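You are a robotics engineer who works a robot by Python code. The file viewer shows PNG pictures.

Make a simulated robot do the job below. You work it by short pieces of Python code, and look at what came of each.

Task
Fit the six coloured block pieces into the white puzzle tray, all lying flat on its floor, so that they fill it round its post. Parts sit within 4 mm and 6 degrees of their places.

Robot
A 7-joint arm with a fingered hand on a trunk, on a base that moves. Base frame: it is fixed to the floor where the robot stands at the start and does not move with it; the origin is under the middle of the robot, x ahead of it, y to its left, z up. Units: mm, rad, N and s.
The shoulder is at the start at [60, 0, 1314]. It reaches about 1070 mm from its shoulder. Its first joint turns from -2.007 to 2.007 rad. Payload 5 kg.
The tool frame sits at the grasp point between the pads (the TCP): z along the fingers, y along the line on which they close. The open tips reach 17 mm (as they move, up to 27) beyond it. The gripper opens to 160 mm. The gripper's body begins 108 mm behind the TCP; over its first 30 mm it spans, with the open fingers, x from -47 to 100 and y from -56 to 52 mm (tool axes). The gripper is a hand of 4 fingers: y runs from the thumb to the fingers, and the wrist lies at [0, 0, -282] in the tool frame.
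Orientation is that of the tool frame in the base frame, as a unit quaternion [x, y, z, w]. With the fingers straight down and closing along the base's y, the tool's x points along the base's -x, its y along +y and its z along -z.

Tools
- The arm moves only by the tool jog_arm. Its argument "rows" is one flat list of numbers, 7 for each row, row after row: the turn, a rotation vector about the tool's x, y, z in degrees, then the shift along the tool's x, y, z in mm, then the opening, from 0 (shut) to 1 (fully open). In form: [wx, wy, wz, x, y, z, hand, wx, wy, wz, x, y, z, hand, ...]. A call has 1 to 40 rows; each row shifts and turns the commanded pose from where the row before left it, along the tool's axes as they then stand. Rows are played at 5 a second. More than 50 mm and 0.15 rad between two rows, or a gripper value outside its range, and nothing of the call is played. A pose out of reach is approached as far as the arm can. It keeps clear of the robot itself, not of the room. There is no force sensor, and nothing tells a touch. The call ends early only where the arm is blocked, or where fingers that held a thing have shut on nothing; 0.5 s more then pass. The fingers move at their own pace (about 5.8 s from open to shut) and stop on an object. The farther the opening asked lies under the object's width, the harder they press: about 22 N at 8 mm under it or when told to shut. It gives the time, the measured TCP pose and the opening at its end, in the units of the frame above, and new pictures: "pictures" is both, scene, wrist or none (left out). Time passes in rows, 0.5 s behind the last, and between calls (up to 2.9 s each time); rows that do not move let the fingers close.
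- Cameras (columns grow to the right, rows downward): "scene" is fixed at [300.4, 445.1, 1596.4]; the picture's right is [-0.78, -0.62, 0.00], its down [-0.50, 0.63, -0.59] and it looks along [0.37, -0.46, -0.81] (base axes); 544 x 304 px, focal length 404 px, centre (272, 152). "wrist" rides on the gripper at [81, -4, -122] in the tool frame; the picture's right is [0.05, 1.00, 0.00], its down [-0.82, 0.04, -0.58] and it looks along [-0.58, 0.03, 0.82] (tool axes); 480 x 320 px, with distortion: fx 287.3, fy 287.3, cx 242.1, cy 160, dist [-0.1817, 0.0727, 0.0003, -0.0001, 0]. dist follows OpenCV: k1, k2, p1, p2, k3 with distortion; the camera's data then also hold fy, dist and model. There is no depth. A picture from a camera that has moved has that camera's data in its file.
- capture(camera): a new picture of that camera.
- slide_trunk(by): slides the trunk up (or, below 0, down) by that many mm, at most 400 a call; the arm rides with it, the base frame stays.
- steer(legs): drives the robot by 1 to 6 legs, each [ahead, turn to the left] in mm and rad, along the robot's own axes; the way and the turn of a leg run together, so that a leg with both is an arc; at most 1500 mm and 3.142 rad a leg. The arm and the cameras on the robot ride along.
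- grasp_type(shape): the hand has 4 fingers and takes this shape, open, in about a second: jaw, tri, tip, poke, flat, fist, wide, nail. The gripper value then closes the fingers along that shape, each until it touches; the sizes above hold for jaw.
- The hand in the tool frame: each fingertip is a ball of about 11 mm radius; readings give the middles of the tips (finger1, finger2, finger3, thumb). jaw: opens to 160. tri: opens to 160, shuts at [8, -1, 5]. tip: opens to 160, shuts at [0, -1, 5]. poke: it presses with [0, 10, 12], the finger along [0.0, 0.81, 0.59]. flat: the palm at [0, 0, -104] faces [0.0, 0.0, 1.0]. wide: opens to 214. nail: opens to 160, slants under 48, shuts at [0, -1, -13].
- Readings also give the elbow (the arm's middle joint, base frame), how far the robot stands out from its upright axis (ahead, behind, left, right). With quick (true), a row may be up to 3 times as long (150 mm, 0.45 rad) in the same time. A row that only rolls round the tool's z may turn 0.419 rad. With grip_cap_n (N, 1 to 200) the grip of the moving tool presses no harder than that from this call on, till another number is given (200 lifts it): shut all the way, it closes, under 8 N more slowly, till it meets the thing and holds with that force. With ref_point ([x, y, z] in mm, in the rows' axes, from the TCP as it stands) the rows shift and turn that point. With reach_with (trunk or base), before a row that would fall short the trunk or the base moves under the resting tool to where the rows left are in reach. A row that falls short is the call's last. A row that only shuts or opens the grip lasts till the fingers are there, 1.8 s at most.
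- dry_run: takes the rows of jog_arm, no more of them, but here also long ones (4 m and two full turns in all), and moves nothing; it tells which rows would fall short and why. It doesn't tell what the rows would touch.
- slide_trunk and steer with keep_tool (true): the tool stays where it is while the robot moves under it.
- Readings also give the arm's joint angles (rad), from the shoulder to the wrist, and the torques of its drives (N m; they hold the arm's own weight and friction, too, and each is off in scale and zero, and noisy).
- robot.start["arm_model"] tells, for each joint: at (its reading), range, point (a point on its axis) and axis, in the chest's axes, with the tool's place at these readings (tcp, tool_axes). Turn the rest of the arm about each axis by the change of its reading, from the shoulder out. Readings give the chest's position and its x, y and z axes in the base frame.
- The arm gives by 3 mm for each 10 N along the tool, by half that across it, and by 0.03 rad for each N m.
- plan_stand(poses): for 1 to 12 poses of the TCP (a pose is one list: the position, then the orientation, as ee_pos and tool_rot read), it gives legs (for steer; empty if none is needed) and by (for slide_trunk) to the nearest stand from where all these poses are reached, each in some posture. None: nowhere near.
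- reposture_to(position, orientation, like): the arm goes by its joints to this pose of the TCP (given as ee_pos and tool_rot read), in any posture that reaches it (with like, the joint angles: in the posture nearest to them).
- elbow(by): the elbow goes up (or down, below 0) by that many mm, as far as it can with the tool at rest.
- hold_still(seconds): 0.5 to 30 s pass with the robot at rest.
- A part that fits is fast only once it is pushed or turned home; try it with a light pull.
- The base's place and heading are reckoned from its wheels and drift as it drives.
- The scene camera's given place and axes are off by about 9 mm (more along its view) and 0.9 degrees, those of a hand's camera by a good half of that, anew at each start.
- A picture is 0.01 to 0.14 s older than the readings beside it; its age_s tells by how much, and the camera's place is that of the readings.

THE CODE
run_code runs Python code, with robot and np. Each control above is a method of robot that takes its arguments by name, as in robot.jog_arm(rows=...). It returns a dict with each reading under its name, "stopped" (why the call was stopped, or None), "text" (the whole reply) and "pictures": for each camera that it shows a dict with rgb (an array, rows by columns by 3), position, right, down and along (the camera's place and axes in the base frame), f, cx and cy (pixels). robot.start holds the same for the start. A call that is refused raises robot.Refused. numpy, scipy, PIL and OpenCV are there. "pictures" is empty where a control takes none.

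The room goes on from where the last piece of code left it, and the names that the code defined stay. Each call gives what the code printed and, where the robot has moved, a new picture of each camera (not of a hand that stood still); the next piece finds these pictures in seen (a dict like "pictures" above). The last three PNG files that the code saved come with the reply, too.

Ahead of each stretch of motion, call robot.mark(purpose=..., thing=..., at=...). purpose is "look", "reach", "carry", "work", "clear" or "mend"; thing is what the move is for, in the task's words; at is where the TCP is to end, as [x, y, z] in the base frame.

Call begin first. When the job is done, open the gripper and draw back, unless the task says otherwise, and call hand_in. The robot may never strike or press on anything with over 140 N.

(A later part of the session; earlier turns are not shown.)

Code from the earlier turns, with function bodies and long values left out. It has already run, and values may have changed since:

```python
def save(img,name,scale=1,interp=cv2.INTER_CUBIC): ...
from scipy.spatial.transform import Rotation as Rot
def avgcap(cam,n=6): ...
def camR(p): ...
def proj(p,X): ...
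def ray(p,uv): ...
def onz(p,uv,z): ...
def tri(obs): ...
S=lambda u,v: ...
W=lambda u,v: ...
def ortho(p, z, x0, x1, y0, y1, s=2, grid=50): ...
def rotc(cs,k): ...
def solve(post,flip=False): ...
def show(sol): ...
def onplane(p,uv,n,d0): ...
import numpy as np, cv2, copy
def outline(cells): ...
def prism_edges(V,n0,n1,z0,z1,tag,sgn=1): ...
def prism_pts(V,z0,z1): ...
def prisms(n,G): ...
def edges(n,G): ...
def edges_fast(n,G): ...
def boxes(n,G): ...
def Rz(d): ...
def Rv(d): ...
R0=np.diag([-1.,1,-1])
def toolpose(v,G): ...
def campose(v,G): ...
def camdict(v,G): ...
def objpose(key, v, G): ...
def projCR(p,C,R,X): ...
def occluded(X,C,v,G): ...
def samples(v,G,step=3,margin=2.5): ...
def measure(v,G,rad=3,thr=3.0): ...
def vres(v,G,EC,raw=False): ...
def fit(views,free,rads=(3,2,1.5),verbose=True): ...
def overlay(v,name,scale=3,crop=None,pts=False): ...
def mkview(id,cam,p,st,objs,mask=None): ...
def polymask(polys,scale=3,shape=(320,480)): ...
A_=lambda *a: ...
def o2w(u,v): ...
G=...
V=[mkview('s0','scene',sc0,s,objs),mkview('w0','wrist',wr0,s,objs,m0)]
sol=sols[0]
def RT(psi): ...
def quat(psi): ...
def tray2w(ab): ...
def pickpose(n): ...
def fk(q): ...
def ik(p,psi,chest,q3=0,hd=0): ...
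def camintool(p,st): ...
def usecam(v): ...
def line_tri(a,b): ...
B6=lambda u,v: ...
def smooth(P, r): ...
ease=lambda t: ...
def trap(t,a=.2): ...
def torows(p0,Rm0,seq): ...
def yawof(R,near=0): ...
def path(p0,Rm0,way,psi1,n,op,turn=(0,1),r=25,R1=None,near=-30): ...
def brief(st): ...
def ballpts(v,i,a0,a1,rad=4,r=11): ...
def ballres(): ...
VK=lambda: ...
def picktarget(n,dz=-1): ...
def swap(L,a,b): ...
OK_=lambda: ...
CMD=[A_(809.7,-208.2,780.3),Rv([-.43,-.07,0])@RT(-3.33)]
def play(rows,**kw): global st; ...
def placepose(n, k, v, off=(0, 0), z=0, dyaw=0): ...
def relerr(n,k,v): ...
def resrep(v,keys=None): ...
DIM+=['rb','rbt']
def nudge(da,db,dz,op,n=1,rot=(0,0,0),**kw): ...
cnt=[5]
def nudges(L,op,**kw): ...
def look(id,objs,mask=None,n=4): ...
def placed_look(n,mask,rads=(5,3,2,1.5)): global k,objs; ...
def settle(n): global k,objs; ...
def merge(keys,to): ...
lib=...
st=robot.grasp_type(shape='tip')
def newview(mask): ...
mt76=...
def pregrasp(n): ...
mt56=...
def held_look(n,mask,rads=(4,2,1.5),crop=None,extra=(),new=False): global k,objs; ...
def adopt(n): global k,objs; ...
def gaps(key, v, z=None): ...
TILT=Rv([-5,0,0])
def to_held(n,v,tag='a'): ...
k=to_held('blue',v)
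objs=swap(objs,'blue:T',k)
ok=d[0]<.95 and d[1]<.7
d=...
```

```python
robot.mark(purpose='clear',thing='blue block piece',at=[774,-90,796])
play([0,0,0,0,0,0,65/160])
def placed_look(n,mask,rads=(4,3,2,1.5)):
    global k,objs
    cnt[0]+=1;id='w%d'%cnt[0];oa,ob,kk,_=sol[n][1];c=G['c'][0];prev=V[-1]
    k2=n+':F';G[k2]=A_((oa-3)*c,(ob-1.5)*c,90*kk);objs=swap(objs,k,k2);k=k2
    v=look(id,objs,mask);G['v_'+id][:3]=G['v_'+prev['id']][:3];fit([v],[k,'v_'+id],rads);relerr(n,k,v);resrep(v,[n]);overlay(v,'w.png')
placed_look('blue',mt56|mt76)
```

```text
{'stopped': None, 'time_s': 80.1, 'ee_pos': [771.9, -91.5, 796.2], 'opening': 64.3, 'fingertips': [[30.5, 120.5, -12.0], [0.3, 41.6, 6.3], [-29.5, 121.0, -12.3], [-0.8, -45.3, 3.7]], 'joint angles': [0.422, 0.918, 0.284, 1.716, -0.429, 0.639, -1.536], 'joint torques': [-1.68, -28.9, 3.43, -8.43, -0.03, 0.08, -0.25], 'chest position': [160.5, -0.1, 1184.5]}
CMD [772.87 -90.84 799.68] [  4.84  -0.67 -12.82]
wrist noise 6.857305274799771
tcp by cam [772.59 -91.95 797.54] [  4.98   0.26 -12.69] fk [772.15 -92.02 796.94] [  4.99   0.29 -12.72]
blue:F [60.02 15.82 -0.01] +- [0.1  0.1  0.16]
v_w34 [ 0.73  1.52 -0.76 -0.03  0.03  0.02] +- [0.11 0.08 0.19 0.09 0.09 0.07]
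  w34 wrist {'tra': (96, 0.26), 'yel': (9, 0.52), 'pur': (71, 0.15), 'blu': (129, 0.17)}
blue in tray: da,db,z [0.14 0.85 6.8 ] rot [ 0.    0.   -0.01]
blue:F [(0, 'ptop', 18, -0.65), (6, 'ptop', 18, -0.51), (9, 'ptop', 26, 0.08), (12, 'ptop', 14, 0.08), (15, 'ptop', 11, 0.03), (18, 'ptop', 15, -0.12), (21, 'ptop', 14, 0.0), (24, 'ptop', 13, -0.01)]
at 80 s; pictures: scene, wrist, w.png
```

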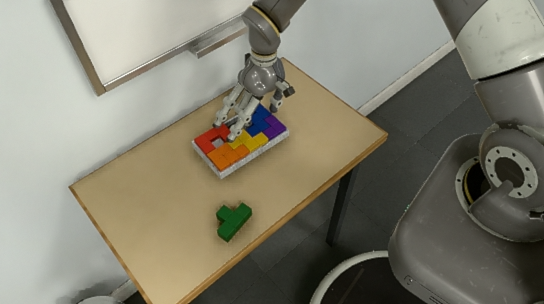

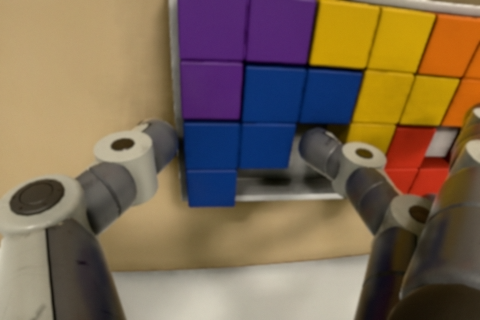

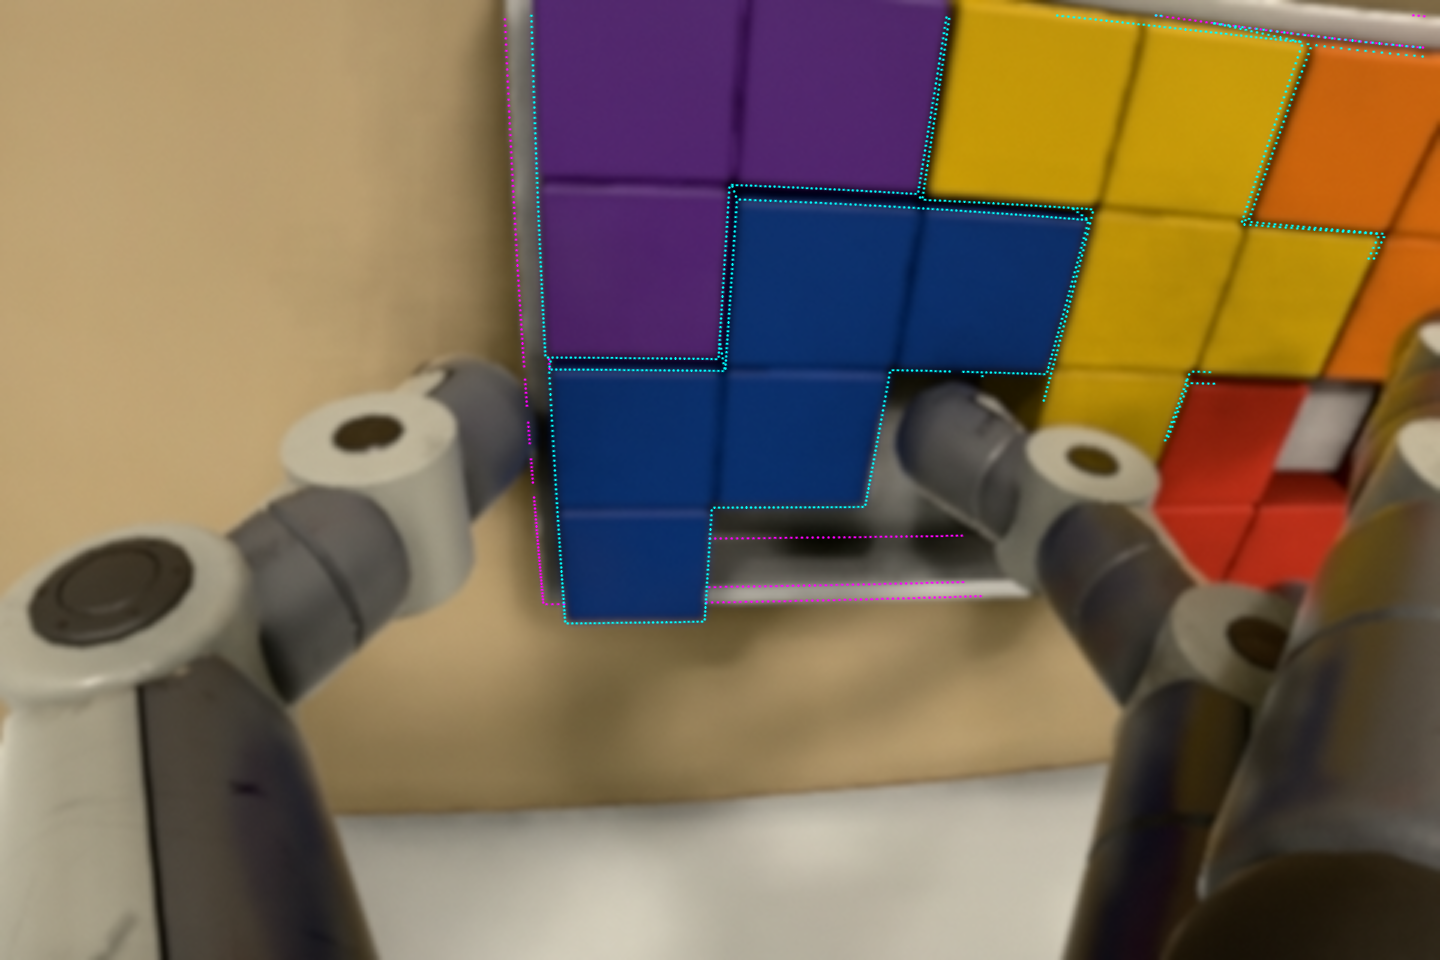

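```python
tg,ps=picktarget('green',-1.0);tg-=A_(1.5,1.2,-1.7);print(tg,ps)
rows,seq=path(*CMD,[CMD[0]+[0,0,42],[tg[0],tg[1],838],tg],ps,18,lambda t:65 if t<.25 else 76,turn=(.2,.85),r=28,near=-13,R1=RT(ps)@TILT)
print(robot.dry_run(rows=rows)['text'])
robot.mark(purpose='reach',thing='green block piece',at=[float(x) for x in tg])
play(rows)
v=newview(mt76);pregrasp('green');overlay(v,'w.png')
print('to go',picktarget('green',-1.0)[0]-toolpose(v,G)[0])
```

```text
[644.65 176.94 782.08] -88.84957604741521
rows 18 max turn 8.1 max step 32.4
every row is in reach
fingertips at the last pose, as now bent (base frame): [[763.0, 210.0, 802.0], [687.0, 178.0, 777.0], [765.0, 150.0, 802.0], [600.0, 176.0, 771.0]]
{'stopped': None, 'time_s': 84.1, 'ee_pos': [645.0, 176.9, 779.8], 'opening': 74.7, 'fingertips': [[30.0, 123.7, -15.6], [-0.4, 48.1, 6.2], [-30.0, 123.6, -15.2], [0.1, -50.4, 4.0]], 'joint angles': [-0.524, 0.785, -0.112, 2.108, 0.208, 0.204, 0.115], 'joint torques': [-0.63, -25.78, -1.46, -5.7, -0.15, -0.21, -0.26], 'chest position': [160.5, 0.2, 1184.5]}
CMD [644.65 176.94 782.08] [  0.1   -5.   -88.85]
wrist noise 1.186620170308999
tcp by cam [645.38 177.55 779.21] [  4.9   -0.01 -88.61] fk [644.63 177.77 780.01] [  5.02   0.09 -88.7 ]
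green:T [629.83 177.83 -88.96] +- [0.28 0.28 0.12]
h [28.55] +- [0.1]
zt [752.72] +- [0.41]
wc [-0.76  0.06 -1.27  0.18  0.2   0.01] +- [0.14 0.15 0.38 0.03 0.04 0.04]
g [0.41] +- [0.02]
v_w35 [-0.5   0.28  0.62  0.06  0.08 -0.06] +- [0.3  0.31 0.2  0.08 0.09 0.08]
  w34 wrist {'tra': (94, 0.22), 'yel': (6, 0.64), 'pur': (71, 0.13), 'blu': (108, 0.19)}
  w35 wrist {'tra': (71, 1.34), 'ora': (25, 1.17), 'gre': (205, 0.17)}
in hand [ -0.42 -16.94 -26.24  -4.86  -0.12  -0.25] pinch centre in tray cells [3.99 2.49] top over TCP 2.3141632424108707
to go [ 1.5   0.44 -0.02]
at 84 s; pictures: scene, wrist, w.png
```

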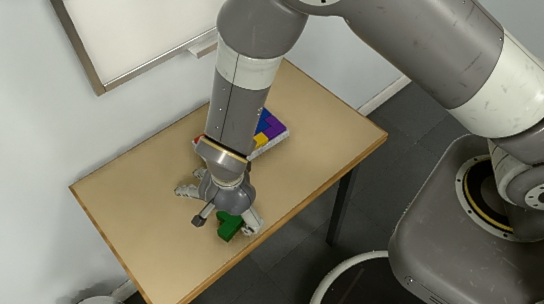

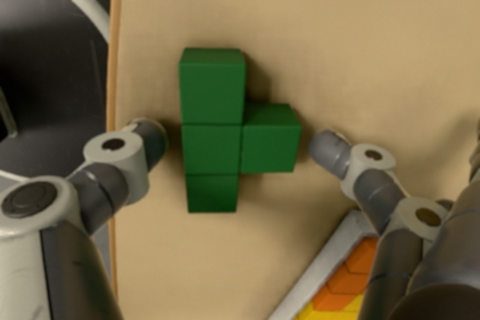

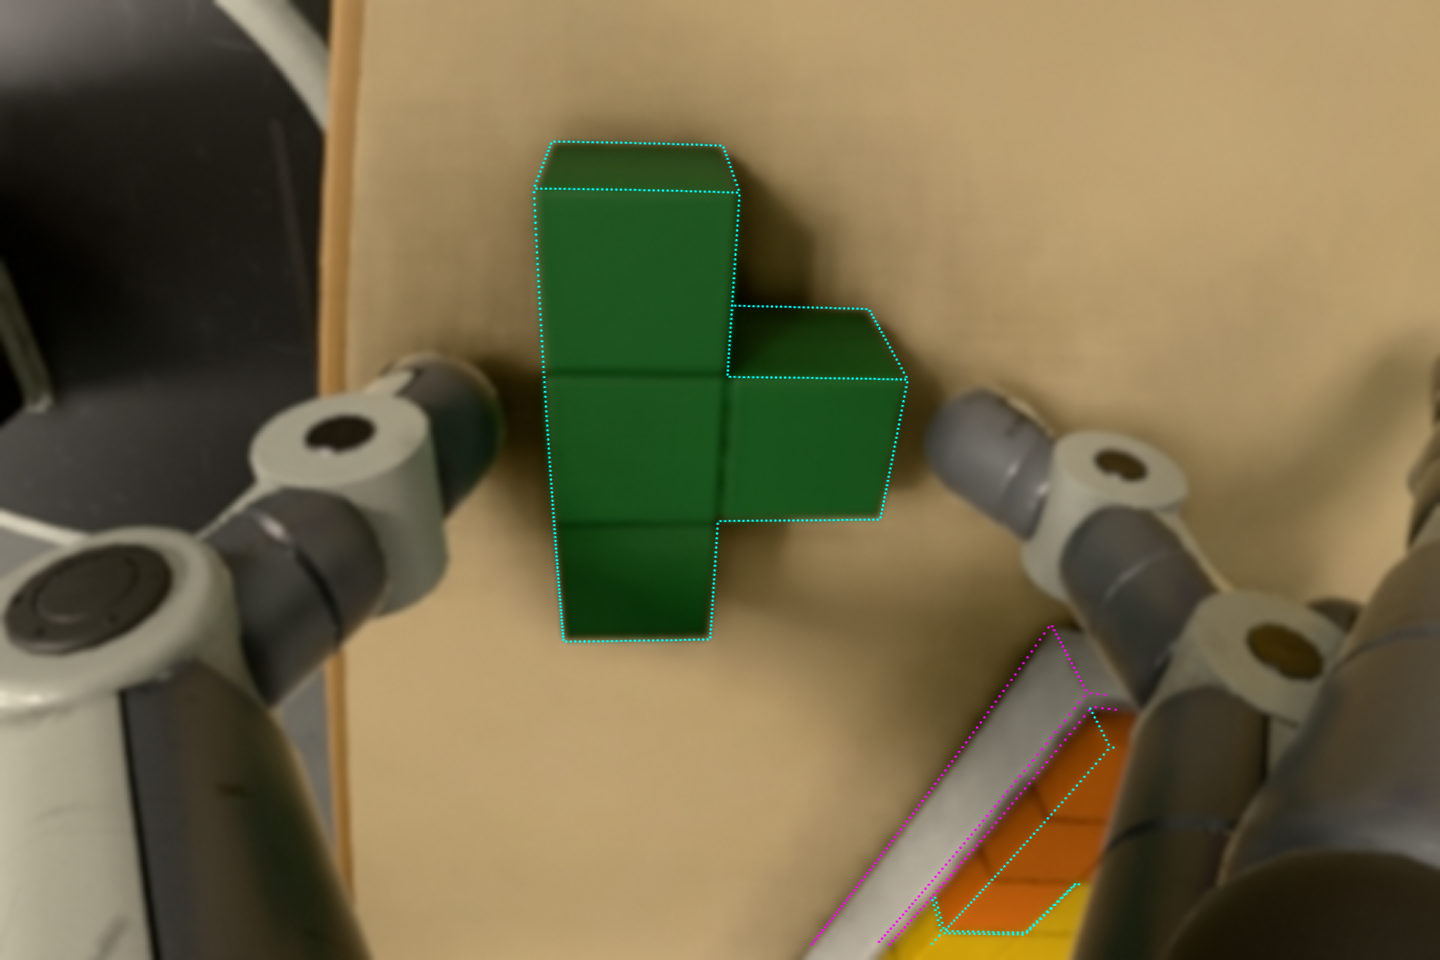

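```python
V[-1]['skip']=['tray:T','orange:F','yellow:F']
play([0,0,0,0,0,0,51/160],grip_cap_n=10);assert 50<st['opening']<62
v=newview(mt56);G['v_'+v['id']][:3]=G['v_'+V[-2]['id']][:3];v['skip']=V[-2]['skip']
k=to_held('green',v);print(G[k]);objs=swap(objs,'green:T',k);v['objs']=list(objs)
fit([v],[k],(6,3,1.5));overlay(v,'w.png')
tp,tR=placepose('green',k,v,off=(.1,1.5),z=G['fl'][0]+G['h'][0]+9);tp+=A_(.6,-.4,0);print(tp,np.degrees(Rot.from_matrix(tR@R0).as_euler('xyz')))
rows,seq=path(*CMD,[CMD[0]+[0,0,60],[tp[0],tp[1],843],tp],yawof(tR,70),29,51,turn=(.1,.96),r=30,near=-80,R1=tR)
print(robot.dry_run(rows=rows)['text'])
```

```text
{'stopped': None, 'time_s': 85.6, 'ee_pos': [645.0, 176.8, 780.0], 'opening': 55.4, 'fingertips': [[30.2, 114.2, -6.3], [-0.2, 36.8, 6.1], [-30.3, 113.0, -5.5], [-0.3, -41.5, 3.9]], 'joint angles': [-0.524, 0.784, -0.11, 2.11, 0.208, 0.204, 0.115], 'joint torques': [-1.62, -25.85, -1.8, -5.53, -0.24, -0.15, -0.28], 'chest position': [160.5, 0.1, 1184.5]}
CMD [644.65 176.94 782.08] [  0.1   -5.   -88.85]
wrist noise 1.1849177984329589
tcp by cam [645.33 177.41 779.37] [  4.92   0.02 -88.59] fk [643.29 178.34 780.07] [  4.93   0.15 -88.63]
[ -0.35 -16.53 -26.39  -4.93  -0.06  -0.34]
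green:H:a [ -0.22 -18.02 -25.92  -3.51  -0.28  -0.22] +- [0.12 0.14 0.19 0.33 0.32 0.08]
  w36 wrist {'gre': (210, 0.2)}
[800.58 -50.77 824.05] [ 3.51  0.28 77.06]
rows 29 max turn 8.3 max step 18.2
every row is in reach
fingertips at the last pose, as now bent (base frame): [[683.0, -54.0, 835.0], [764.0, -42.0, 818.0], [698.0, 4.0, 834.0], [840.0, -59.0, 815.0]]
at 86 s; pictures: scene, wrist, w.png
```

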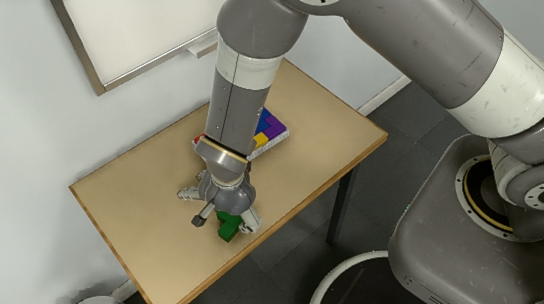

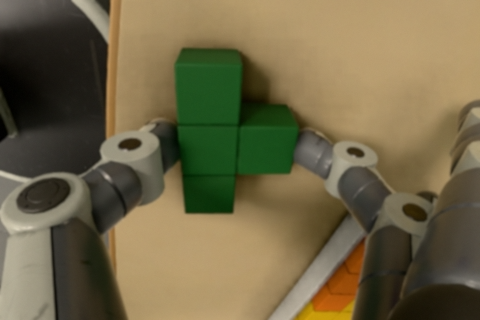

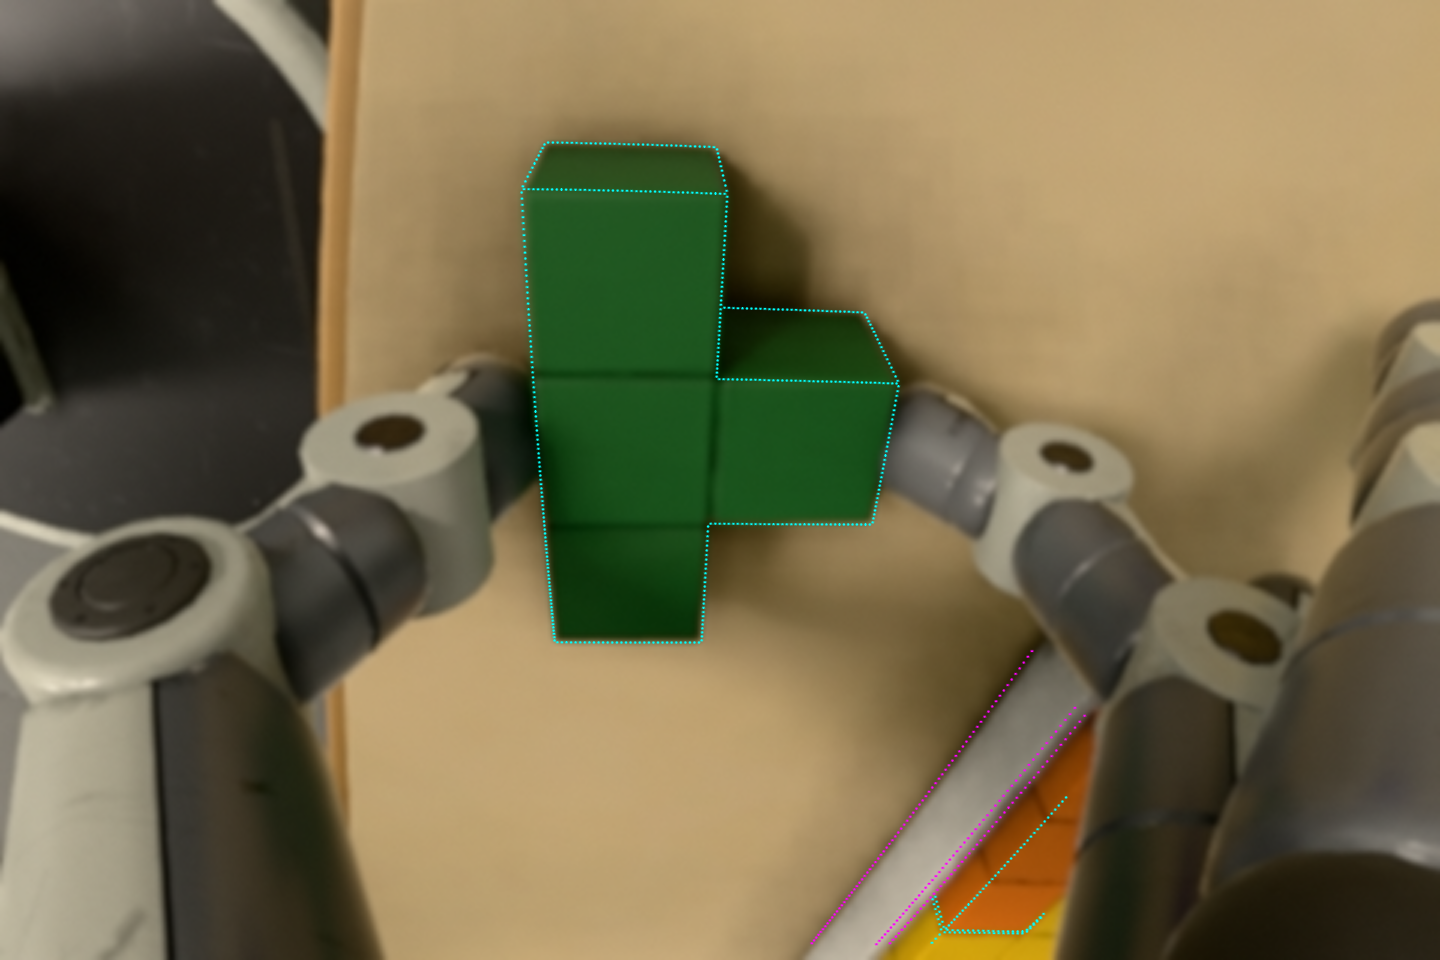

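```python
tR=RT(77.06)@TILT
rows,seq=path(*CMD,[CMD[0]+[0,0,60],[tp[0],tp[1],843],tp],77.06,29,51,turn=(.1,.96),r=30,near=-80,R1=tR)
robot.mark(purpose='carry',thing='green block piece',at=[float(tp[0]),float(tp[1]),803.])
play(rows)
held_look('green',mt56,(7,4,2,1.5));gaps(k,V[-1])
```

```text
rows 29 max turn 8.3 max step 18.2
{'stopped': None, 'time_s': 91.8, 'ee_pos': [799.9, -51.4, 821.3], 'opening': 55.3, 'fingertips': [[30.1, 94.3, 3.5], [-0.2, 36.8, 6.1], [-30.2, 95.0, 5.0], [0.0, -39.8, 2.9]], 'joint angles': [0.466, 1.009, 0.546, 1.555, -0.881, 0.995, -2.855], 'joint torques': [-1.95, -30.57, 5.86, -8.6, 0.02, 0.28, -0.2], 'chest position': [160.0, -0.0, 1184.2]}
CMD [800.58 -50.77 824.05] [ 1.12  4.87 77.01]
wrist noise 1.1330941709913949
tcp by cam [799.82 -51.33 822.37] [ 5.25  0.07 76.88] fk [798.32 -51.14 821.68] [ 5.17  0.18 76.8 ]
green:H:w37 [ -0.34 -18.31 -25.72  -4.9    0.28  -0.76] +- [0.33 0.18 0.44 0.39 0.55 0.11]
v_w37 [-1.    0.35 -0.37  0.06  0.02  0.04] +- [0.11 0.22 0.17 0.06 0.08 0.05]
  w37 wrist {'tra': (35, 0.9), 'yel': (10, 1.14), 'ora': (38, 0.19), 'gre': (127, 0.21), 'pur': (39, 0.08), 'red': (59, 0.12), 'blu': (37, 0.16)}
change in hand [-0.12 -0.29  0.2  -1.39  0.56 -0.53]
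green in tray: da,db,z [ 1.11 -0.45 41.44] rot [-0.28 -0.4  -0.66]
with the old grip, residual 0.51
green in tray: da,db,z [ 0.99 -0.75 41.27] rot [-1.68  0.16 -0.15]
tcp [798.35 -50.94 821.42]
+a [('blue', -0.02), ('blue', -0.09)]
+b [('wall', 1.96)]
-a [('red', 1.68), ('yellow', 1.62)]
-b [('yellow', 0.48), ('blue', -0.79), ('blue', -0.88)]
at 92 s; pictures: scene, wrist, w.png
```

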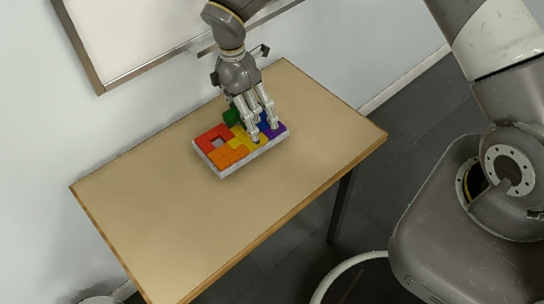

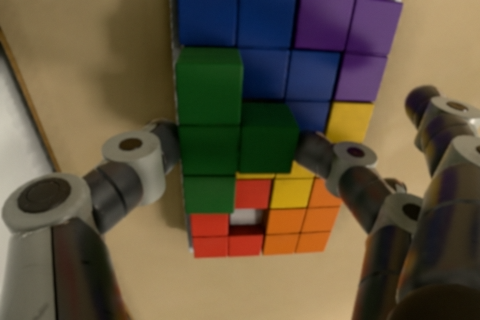

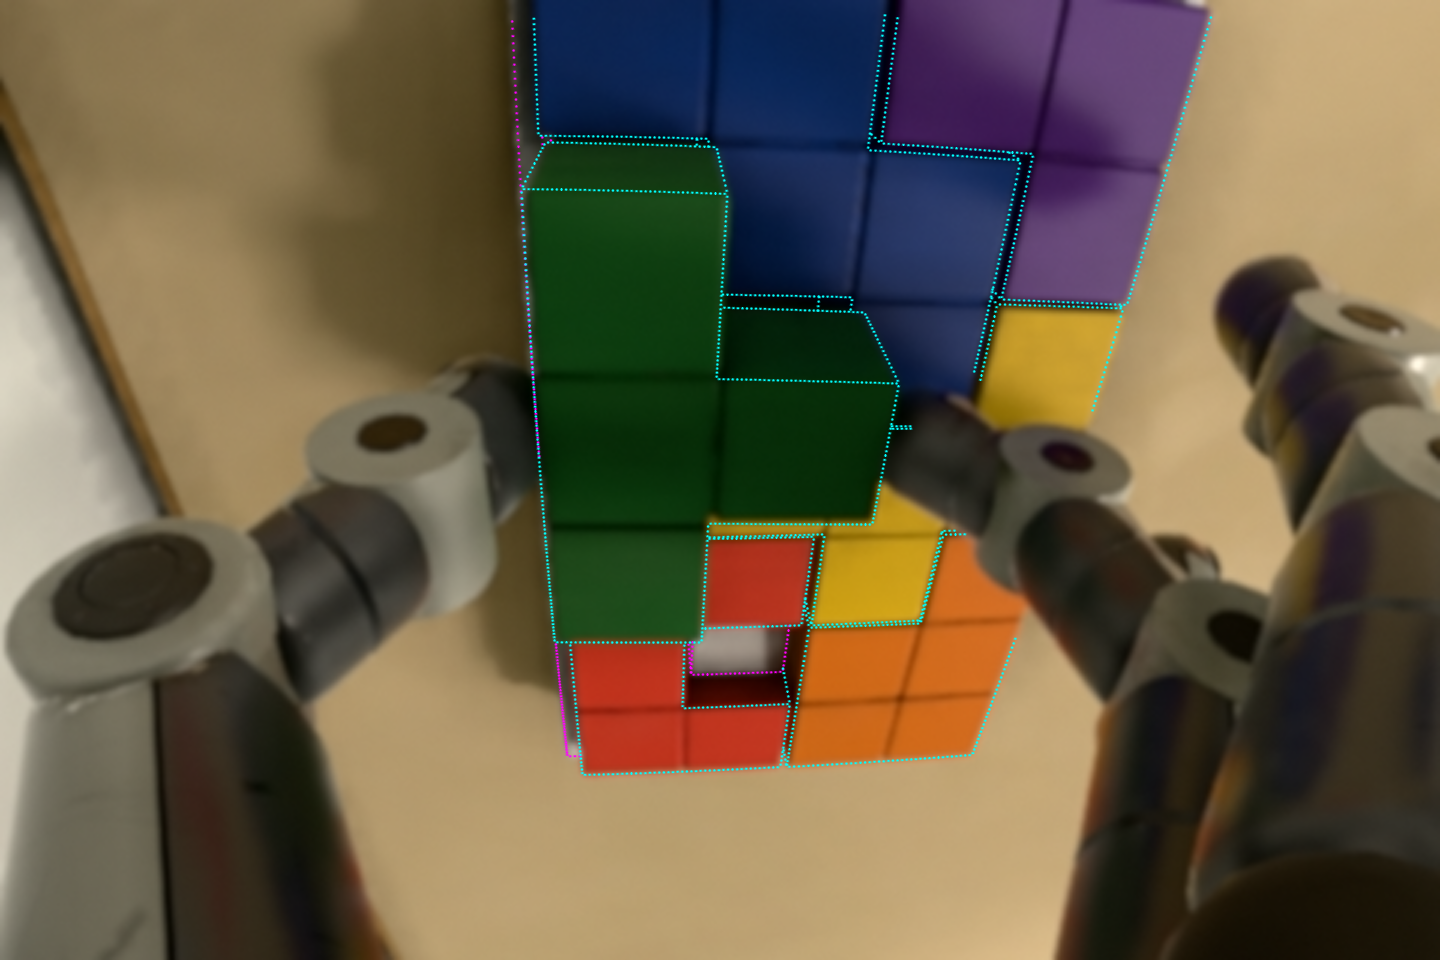

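```python
V[-1]['p']['rgb']=avgcap('wrist',12)['rgb']
lib=lib.replace("def measure(v,G,rad=3,thr=3.0):","def measure(v,G,rad=3,thr=3.0):\n    thr=v.get('thr',thr)");exec(lib)
V[-1]['thr']=1.5
adopt('green')
fit(V,OK_()+DIM+VK(),(2,1.5),verbose=['g','e','h','fl','tray:T',k,'green:H:a','orange:F','red:F','purple:F','yellow:F','blue:F','v_w37'])
relerr('green',k,V[-1]);gaps(k,V[-1]);resrep(V[-1])
def bright(v,name,crop,scale=7,lines=True):
    v2=dict(v);v2['p']=dict(v['p']);v2['p']['rgb']=255*(np.clip(v['p']['rgb']/255*1.5,0,1))**.6
    if lines: overlay(v2,name,scale,crop)
    else: save(v2['p']['rgb'][crop[1]:crop[3],crop[0]:crop[2]],name,scale)
bright(V[-1],'w.png',(160,25,345,230));bright(V[-1],'w2.png',(160,25,345,230),lines=False)
```

```text
wrist noise 2.5361504732410367
tray:T [ 777.59  -14.56 -103.16] +- [0.14 0.14 0.05]
red:F [-59.87  45.65 270.25] +- [0.06 0.05 0.05]
orange:F [-59.82 -45.39 179.99] +- [0.08 0.08 0.1 ]
purple:F [ 90.55 -45.61   0.05] +- [0.08 0.07 0.08]
yellow:F [  0.21 -15.55 270.54] +- [0.12 0.08 0.14]
blue:F [60.   15.73 -0.08] +- [0.12 0.1  0.16]
green:H:a [ -0.21 -18.   -25.95  -3.51  -0.27  -0.21] +- [0.18 0.18 0.43 0.33 0.33 0.1 ]
green:H:w37 [ -0.6  -18.35 -25.47  -4.89   0.2   -0.86] +- [0.38 0.22 0.61 0.41 0.59 0.13]
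h [28.59] +- [0.1]
g [0.41] +- [0.02]
e [0.92] +- [0.06]
fl [6.79] +- [0.1]
v_w37 [-1.06  0.39 -0.44  0.06 -0.01 -0.  ] +- [0.2  0.29 0.22 0.07 0.08 0.05]
  w36 wrist {'gre': (210, 0.2)}
  w37 wrist {'tra': (35, 0.67), 'yel': (10, 1.06), 'ora': (38, 0.16), 'gre': (135, 0.16), 'pur': (28, 0.03), 'red': (58, 0.13), 'blu': (25, 0.09)}
green in tray: da,db,z [ 1.38 -0.5  41.63] rot [-0.26 -0.3  -0.83]
+a [('blue', -0.2), ('blue', -0.58)]
+b [('wall', 1.19)]
-a [('red', 1.92), ('yellow', 1.49)]
-b [('yellow', 1.01), ('blue', -0.67), ('blue', -1.06)]
tray:T [(6, 'outtop', 21, -0.84), (24, 'posttop', 5, -0.05), (33, 'posttop', 9, 0.16)]
yellow:F [(15, 'ptop', 10, -1.01)]
orange:F [(6, 'ptop', 6, 0.36), (9, 'ptop', 18, -0.11), (12, 'ptop', 14, 0.18)]
green:H:w37 [(2, 'pver', 4, 0.2), (3, 'ptop', 14, -0.01), (6, 'ptop', 11, 0.08), (9, 'ptop', 10, 0.07), (12, 'ptop', 14, -0.22), (15, 'ptop', 18, -0.05), (16, 'pbot', 14, -0.48), (17, 'pver', 7, -0.24), (18, 'ptop', 19, -0.05), (21, 'ptop', 21, 0.71), (23, 'pver', 3, -0.57)]
purple:F [(0, 'ptop', 28, 0.04)]
red:F [(0, 'ptop', 20, 0.03), (6, 'ptop', 10, 0.17), (9, 'ptop', 3, -0.88), (12, 'ptop', 10, -0.08), (21, 'ptop', 15, 0.15)]
blue:F [(12, 'ptop', 11, 0.19), (21, 'ptop', 13, -0.04), (24, 'ptop', 1, 1.62)]
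at 92 s; pictures: w.png, w2.png
```

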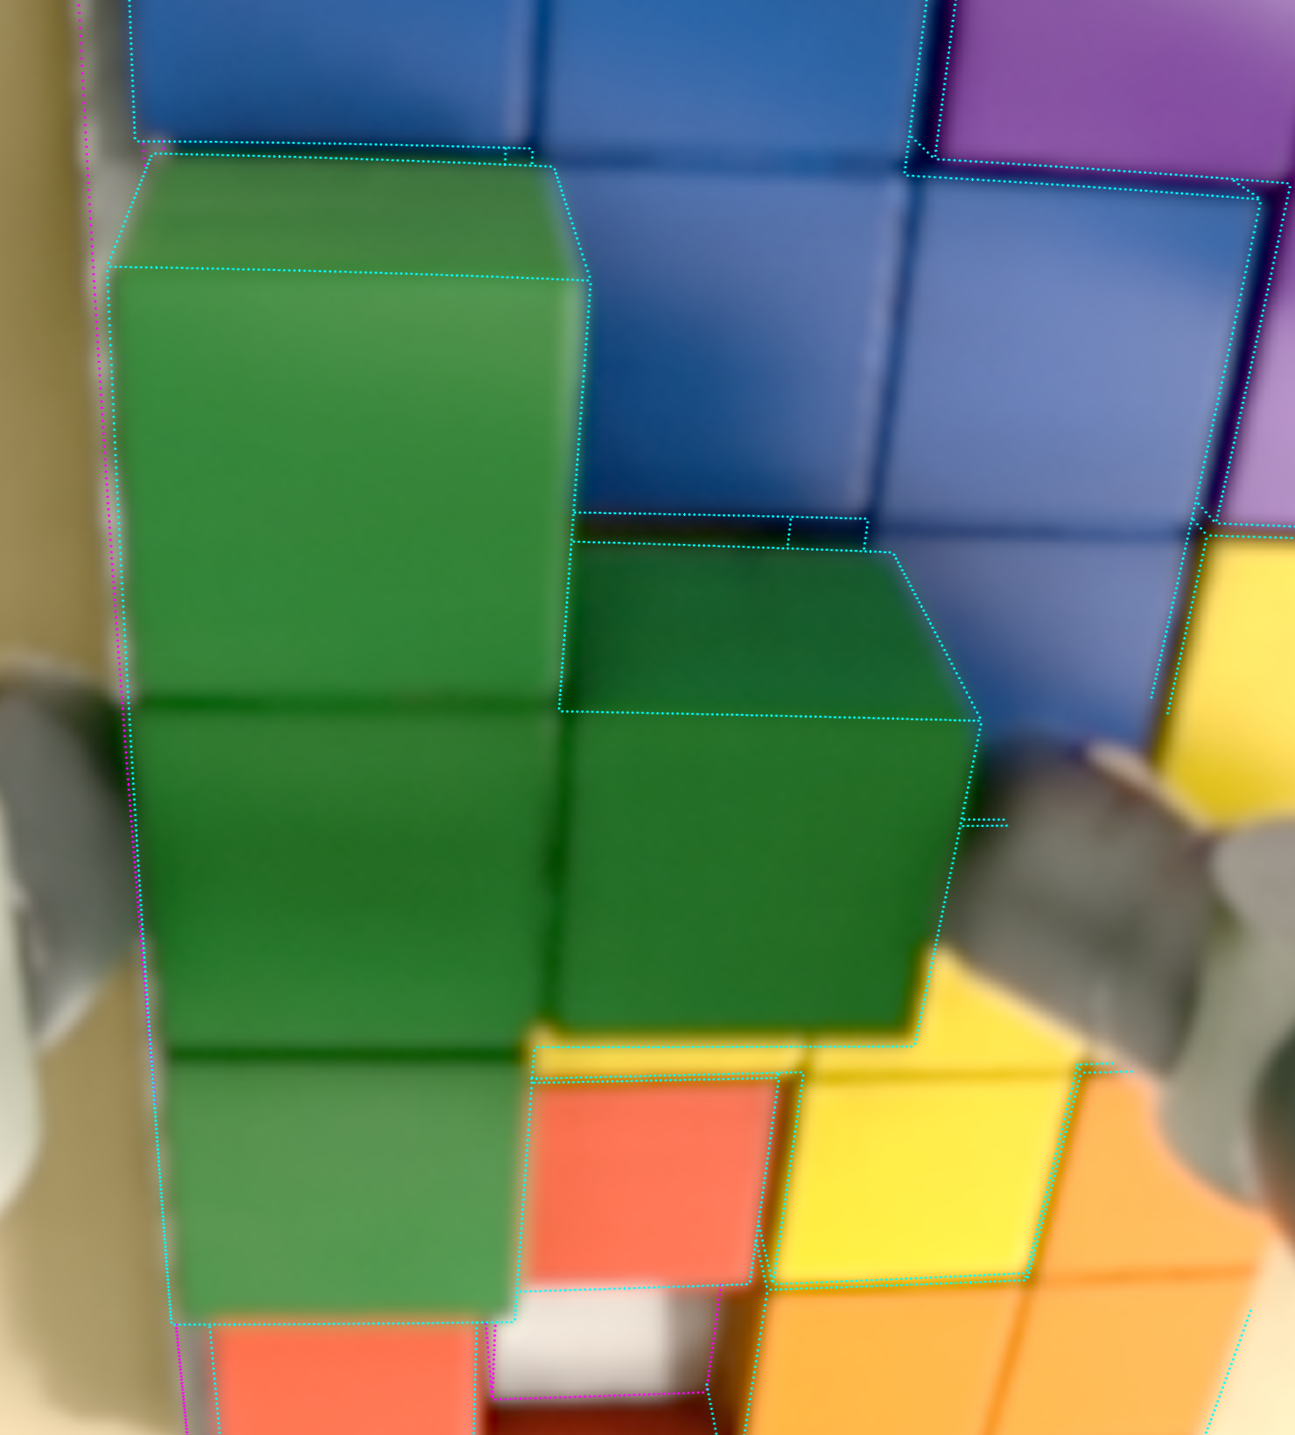

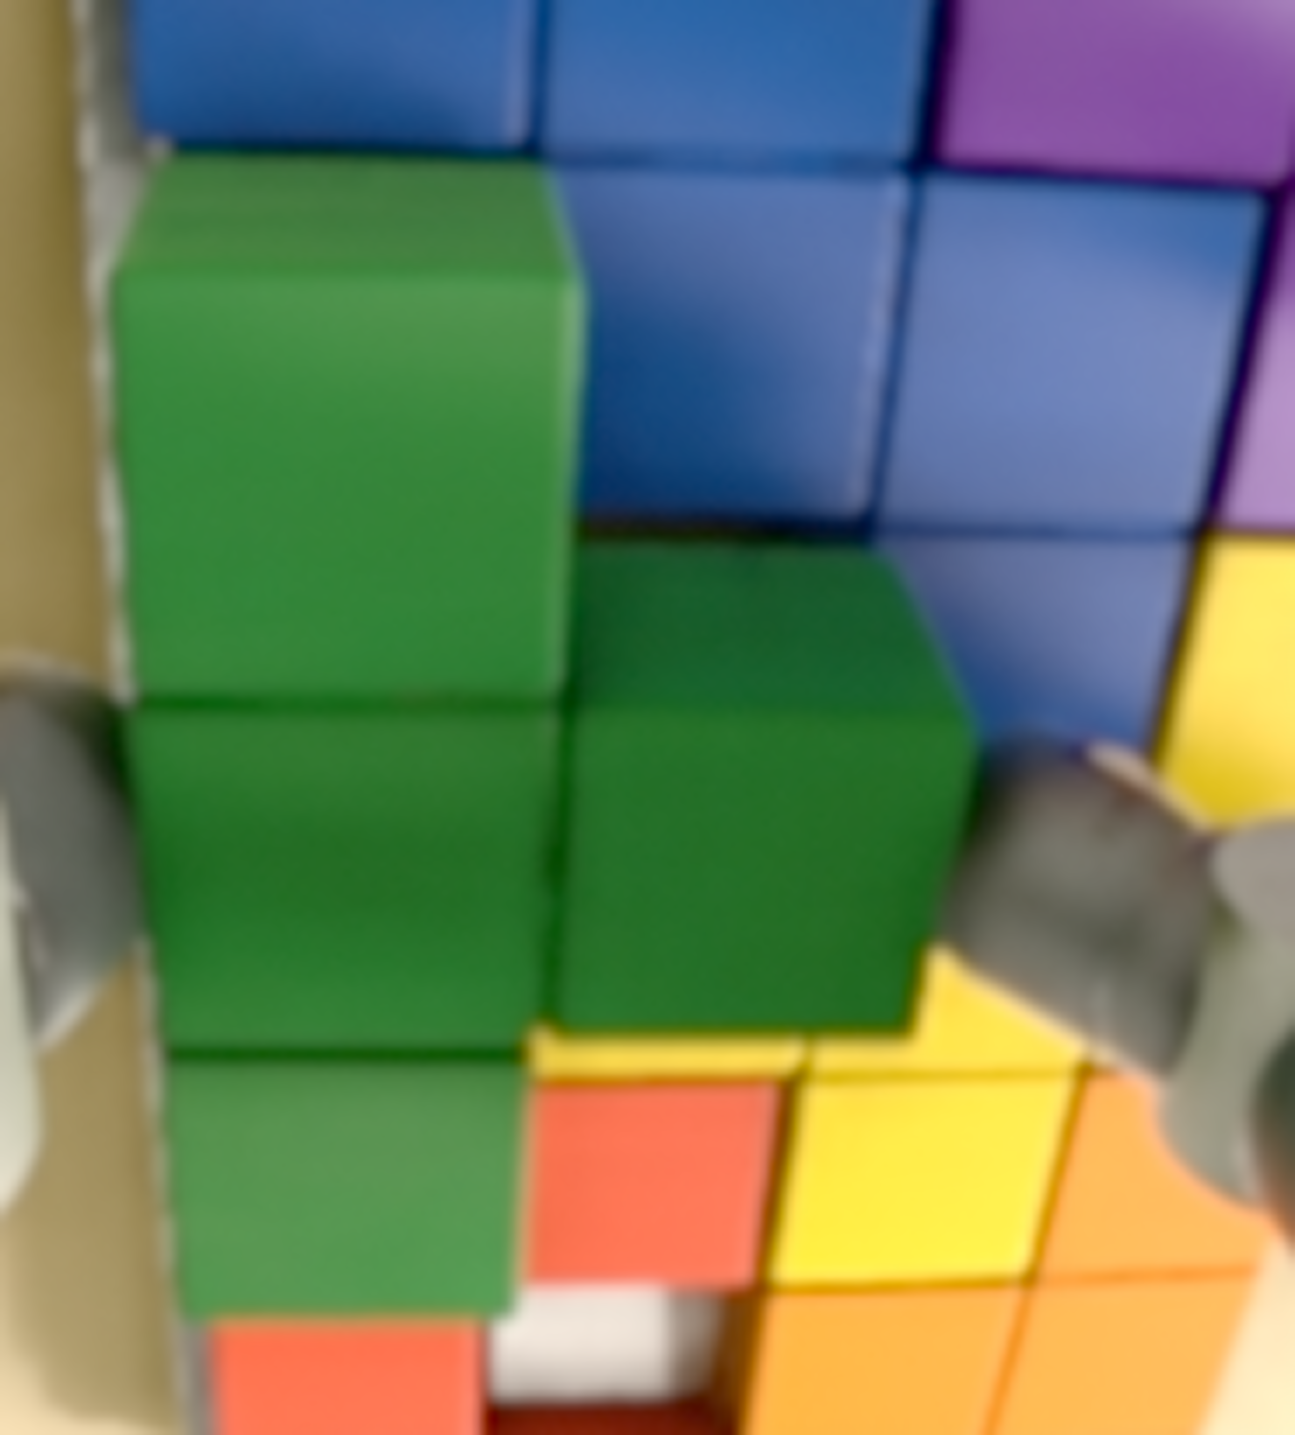

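```python
nudges([(-.6,1.0,-1.5,0,0,.25),(-.6,1.0,-1.8,0,0,.25)],51)
_look=look
def look(id,objs,mask=None,n=10):
    v=_look(id,objs,mask,n);v['thr']=1.5;return v
d,w=held_look('green',mt56);gaps(k,V[-1]);relerr('green','green:H:a',V[-1]);gaps('green:H:a',V[-1])
bright(V[-1],'w.png',(160,25,345,230));bright(V[-1],'w2.png',(160,25,345,230),lines=False)
```

```text
{'stopped': None, 'time_s': 92.5, 'ee_pos': [802.0, -49.7, 818.8], 'opening': 55.3, 'fingertips': [[30.1, 94.3, 3.5], [-0.2, 36.8, 6.1], [-30.2, 95.0, 5.0], [0.0, -39.8, 2.9]], 'joint angles': [0.459, 1.021, 0.545, 1.541, -0.885, 0.997, -2.862], 'joint torques': [-1.1, -30.58, 6.09, -8.42, -0.04, 0.23, -0.24], 'chest position': [160.1, -0.0, 1184.2]}
CMD [802.8  -50.05 820.75] [ 1.08  4.88 77.51]
wrist noise 3.2885646176670513
tcp by cam [802.64 -48.32 818.6 ] [ 5.12  0.1  77.38] fk [801.69 -49.2  818.03] [ 5.14  0.14 77.32]
green:H:w38 [ -0.95 -18.45 -24.98  -5.19   0.83  -0.72] +- [0.18 0.17 0.27 0.38 0.39 0.09]
v_w38 [-0.97 -0.1  -0.3   0.01  0.05  0.01] +- [0.1  0.13 0.15 0.06 0.08 0.04]
  w38 wrist {'tra': (33, 0.73), 'yel': (10, 0.92), 'ora': (38, 0.13), 'gre': (204, 0.14), 'pur': (41, 0.09), 'red': (64, 0.1), 'blu': (58, 0.18)}
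change in hand [-0.35 -0.1   0.49 -0.3   0.63  0.14]
green in tray: da,db,z [-0.75  2.03 38.94] rot [ 0.02 -0.96 -0.11]
with the old grip, residual 0.21
green in tray: da,db,z [-1.1   1.88 38.45] rot [-0.29 -0.34 -0.28]
tcp [801.14 -49.17 818.17]
+a [('blue', 2.14), ('blue', 2.04)]
+b [('wall', -0.77)]
-a [('red', -0.41), ('yellow', -0.54)]
-b [('yellow', 3.22), ('blue', 1.85), ('blue', 1.74)]
green in tray: da,db,z [-1.49  1.49 38.01] rot [-1.66  0.13  0.34]
+a [('blue', 2.14), ('blue', 2.37)]
+b [('wall', -0.42)]
-a [('red', -0.69), ('yellow', -0.45)]
-b [('yellow', 2.68), ('blue', 1.43), ('blue', 1.63)]
at 93 s; pictures: scene, wrist, w.png, w2.png
```

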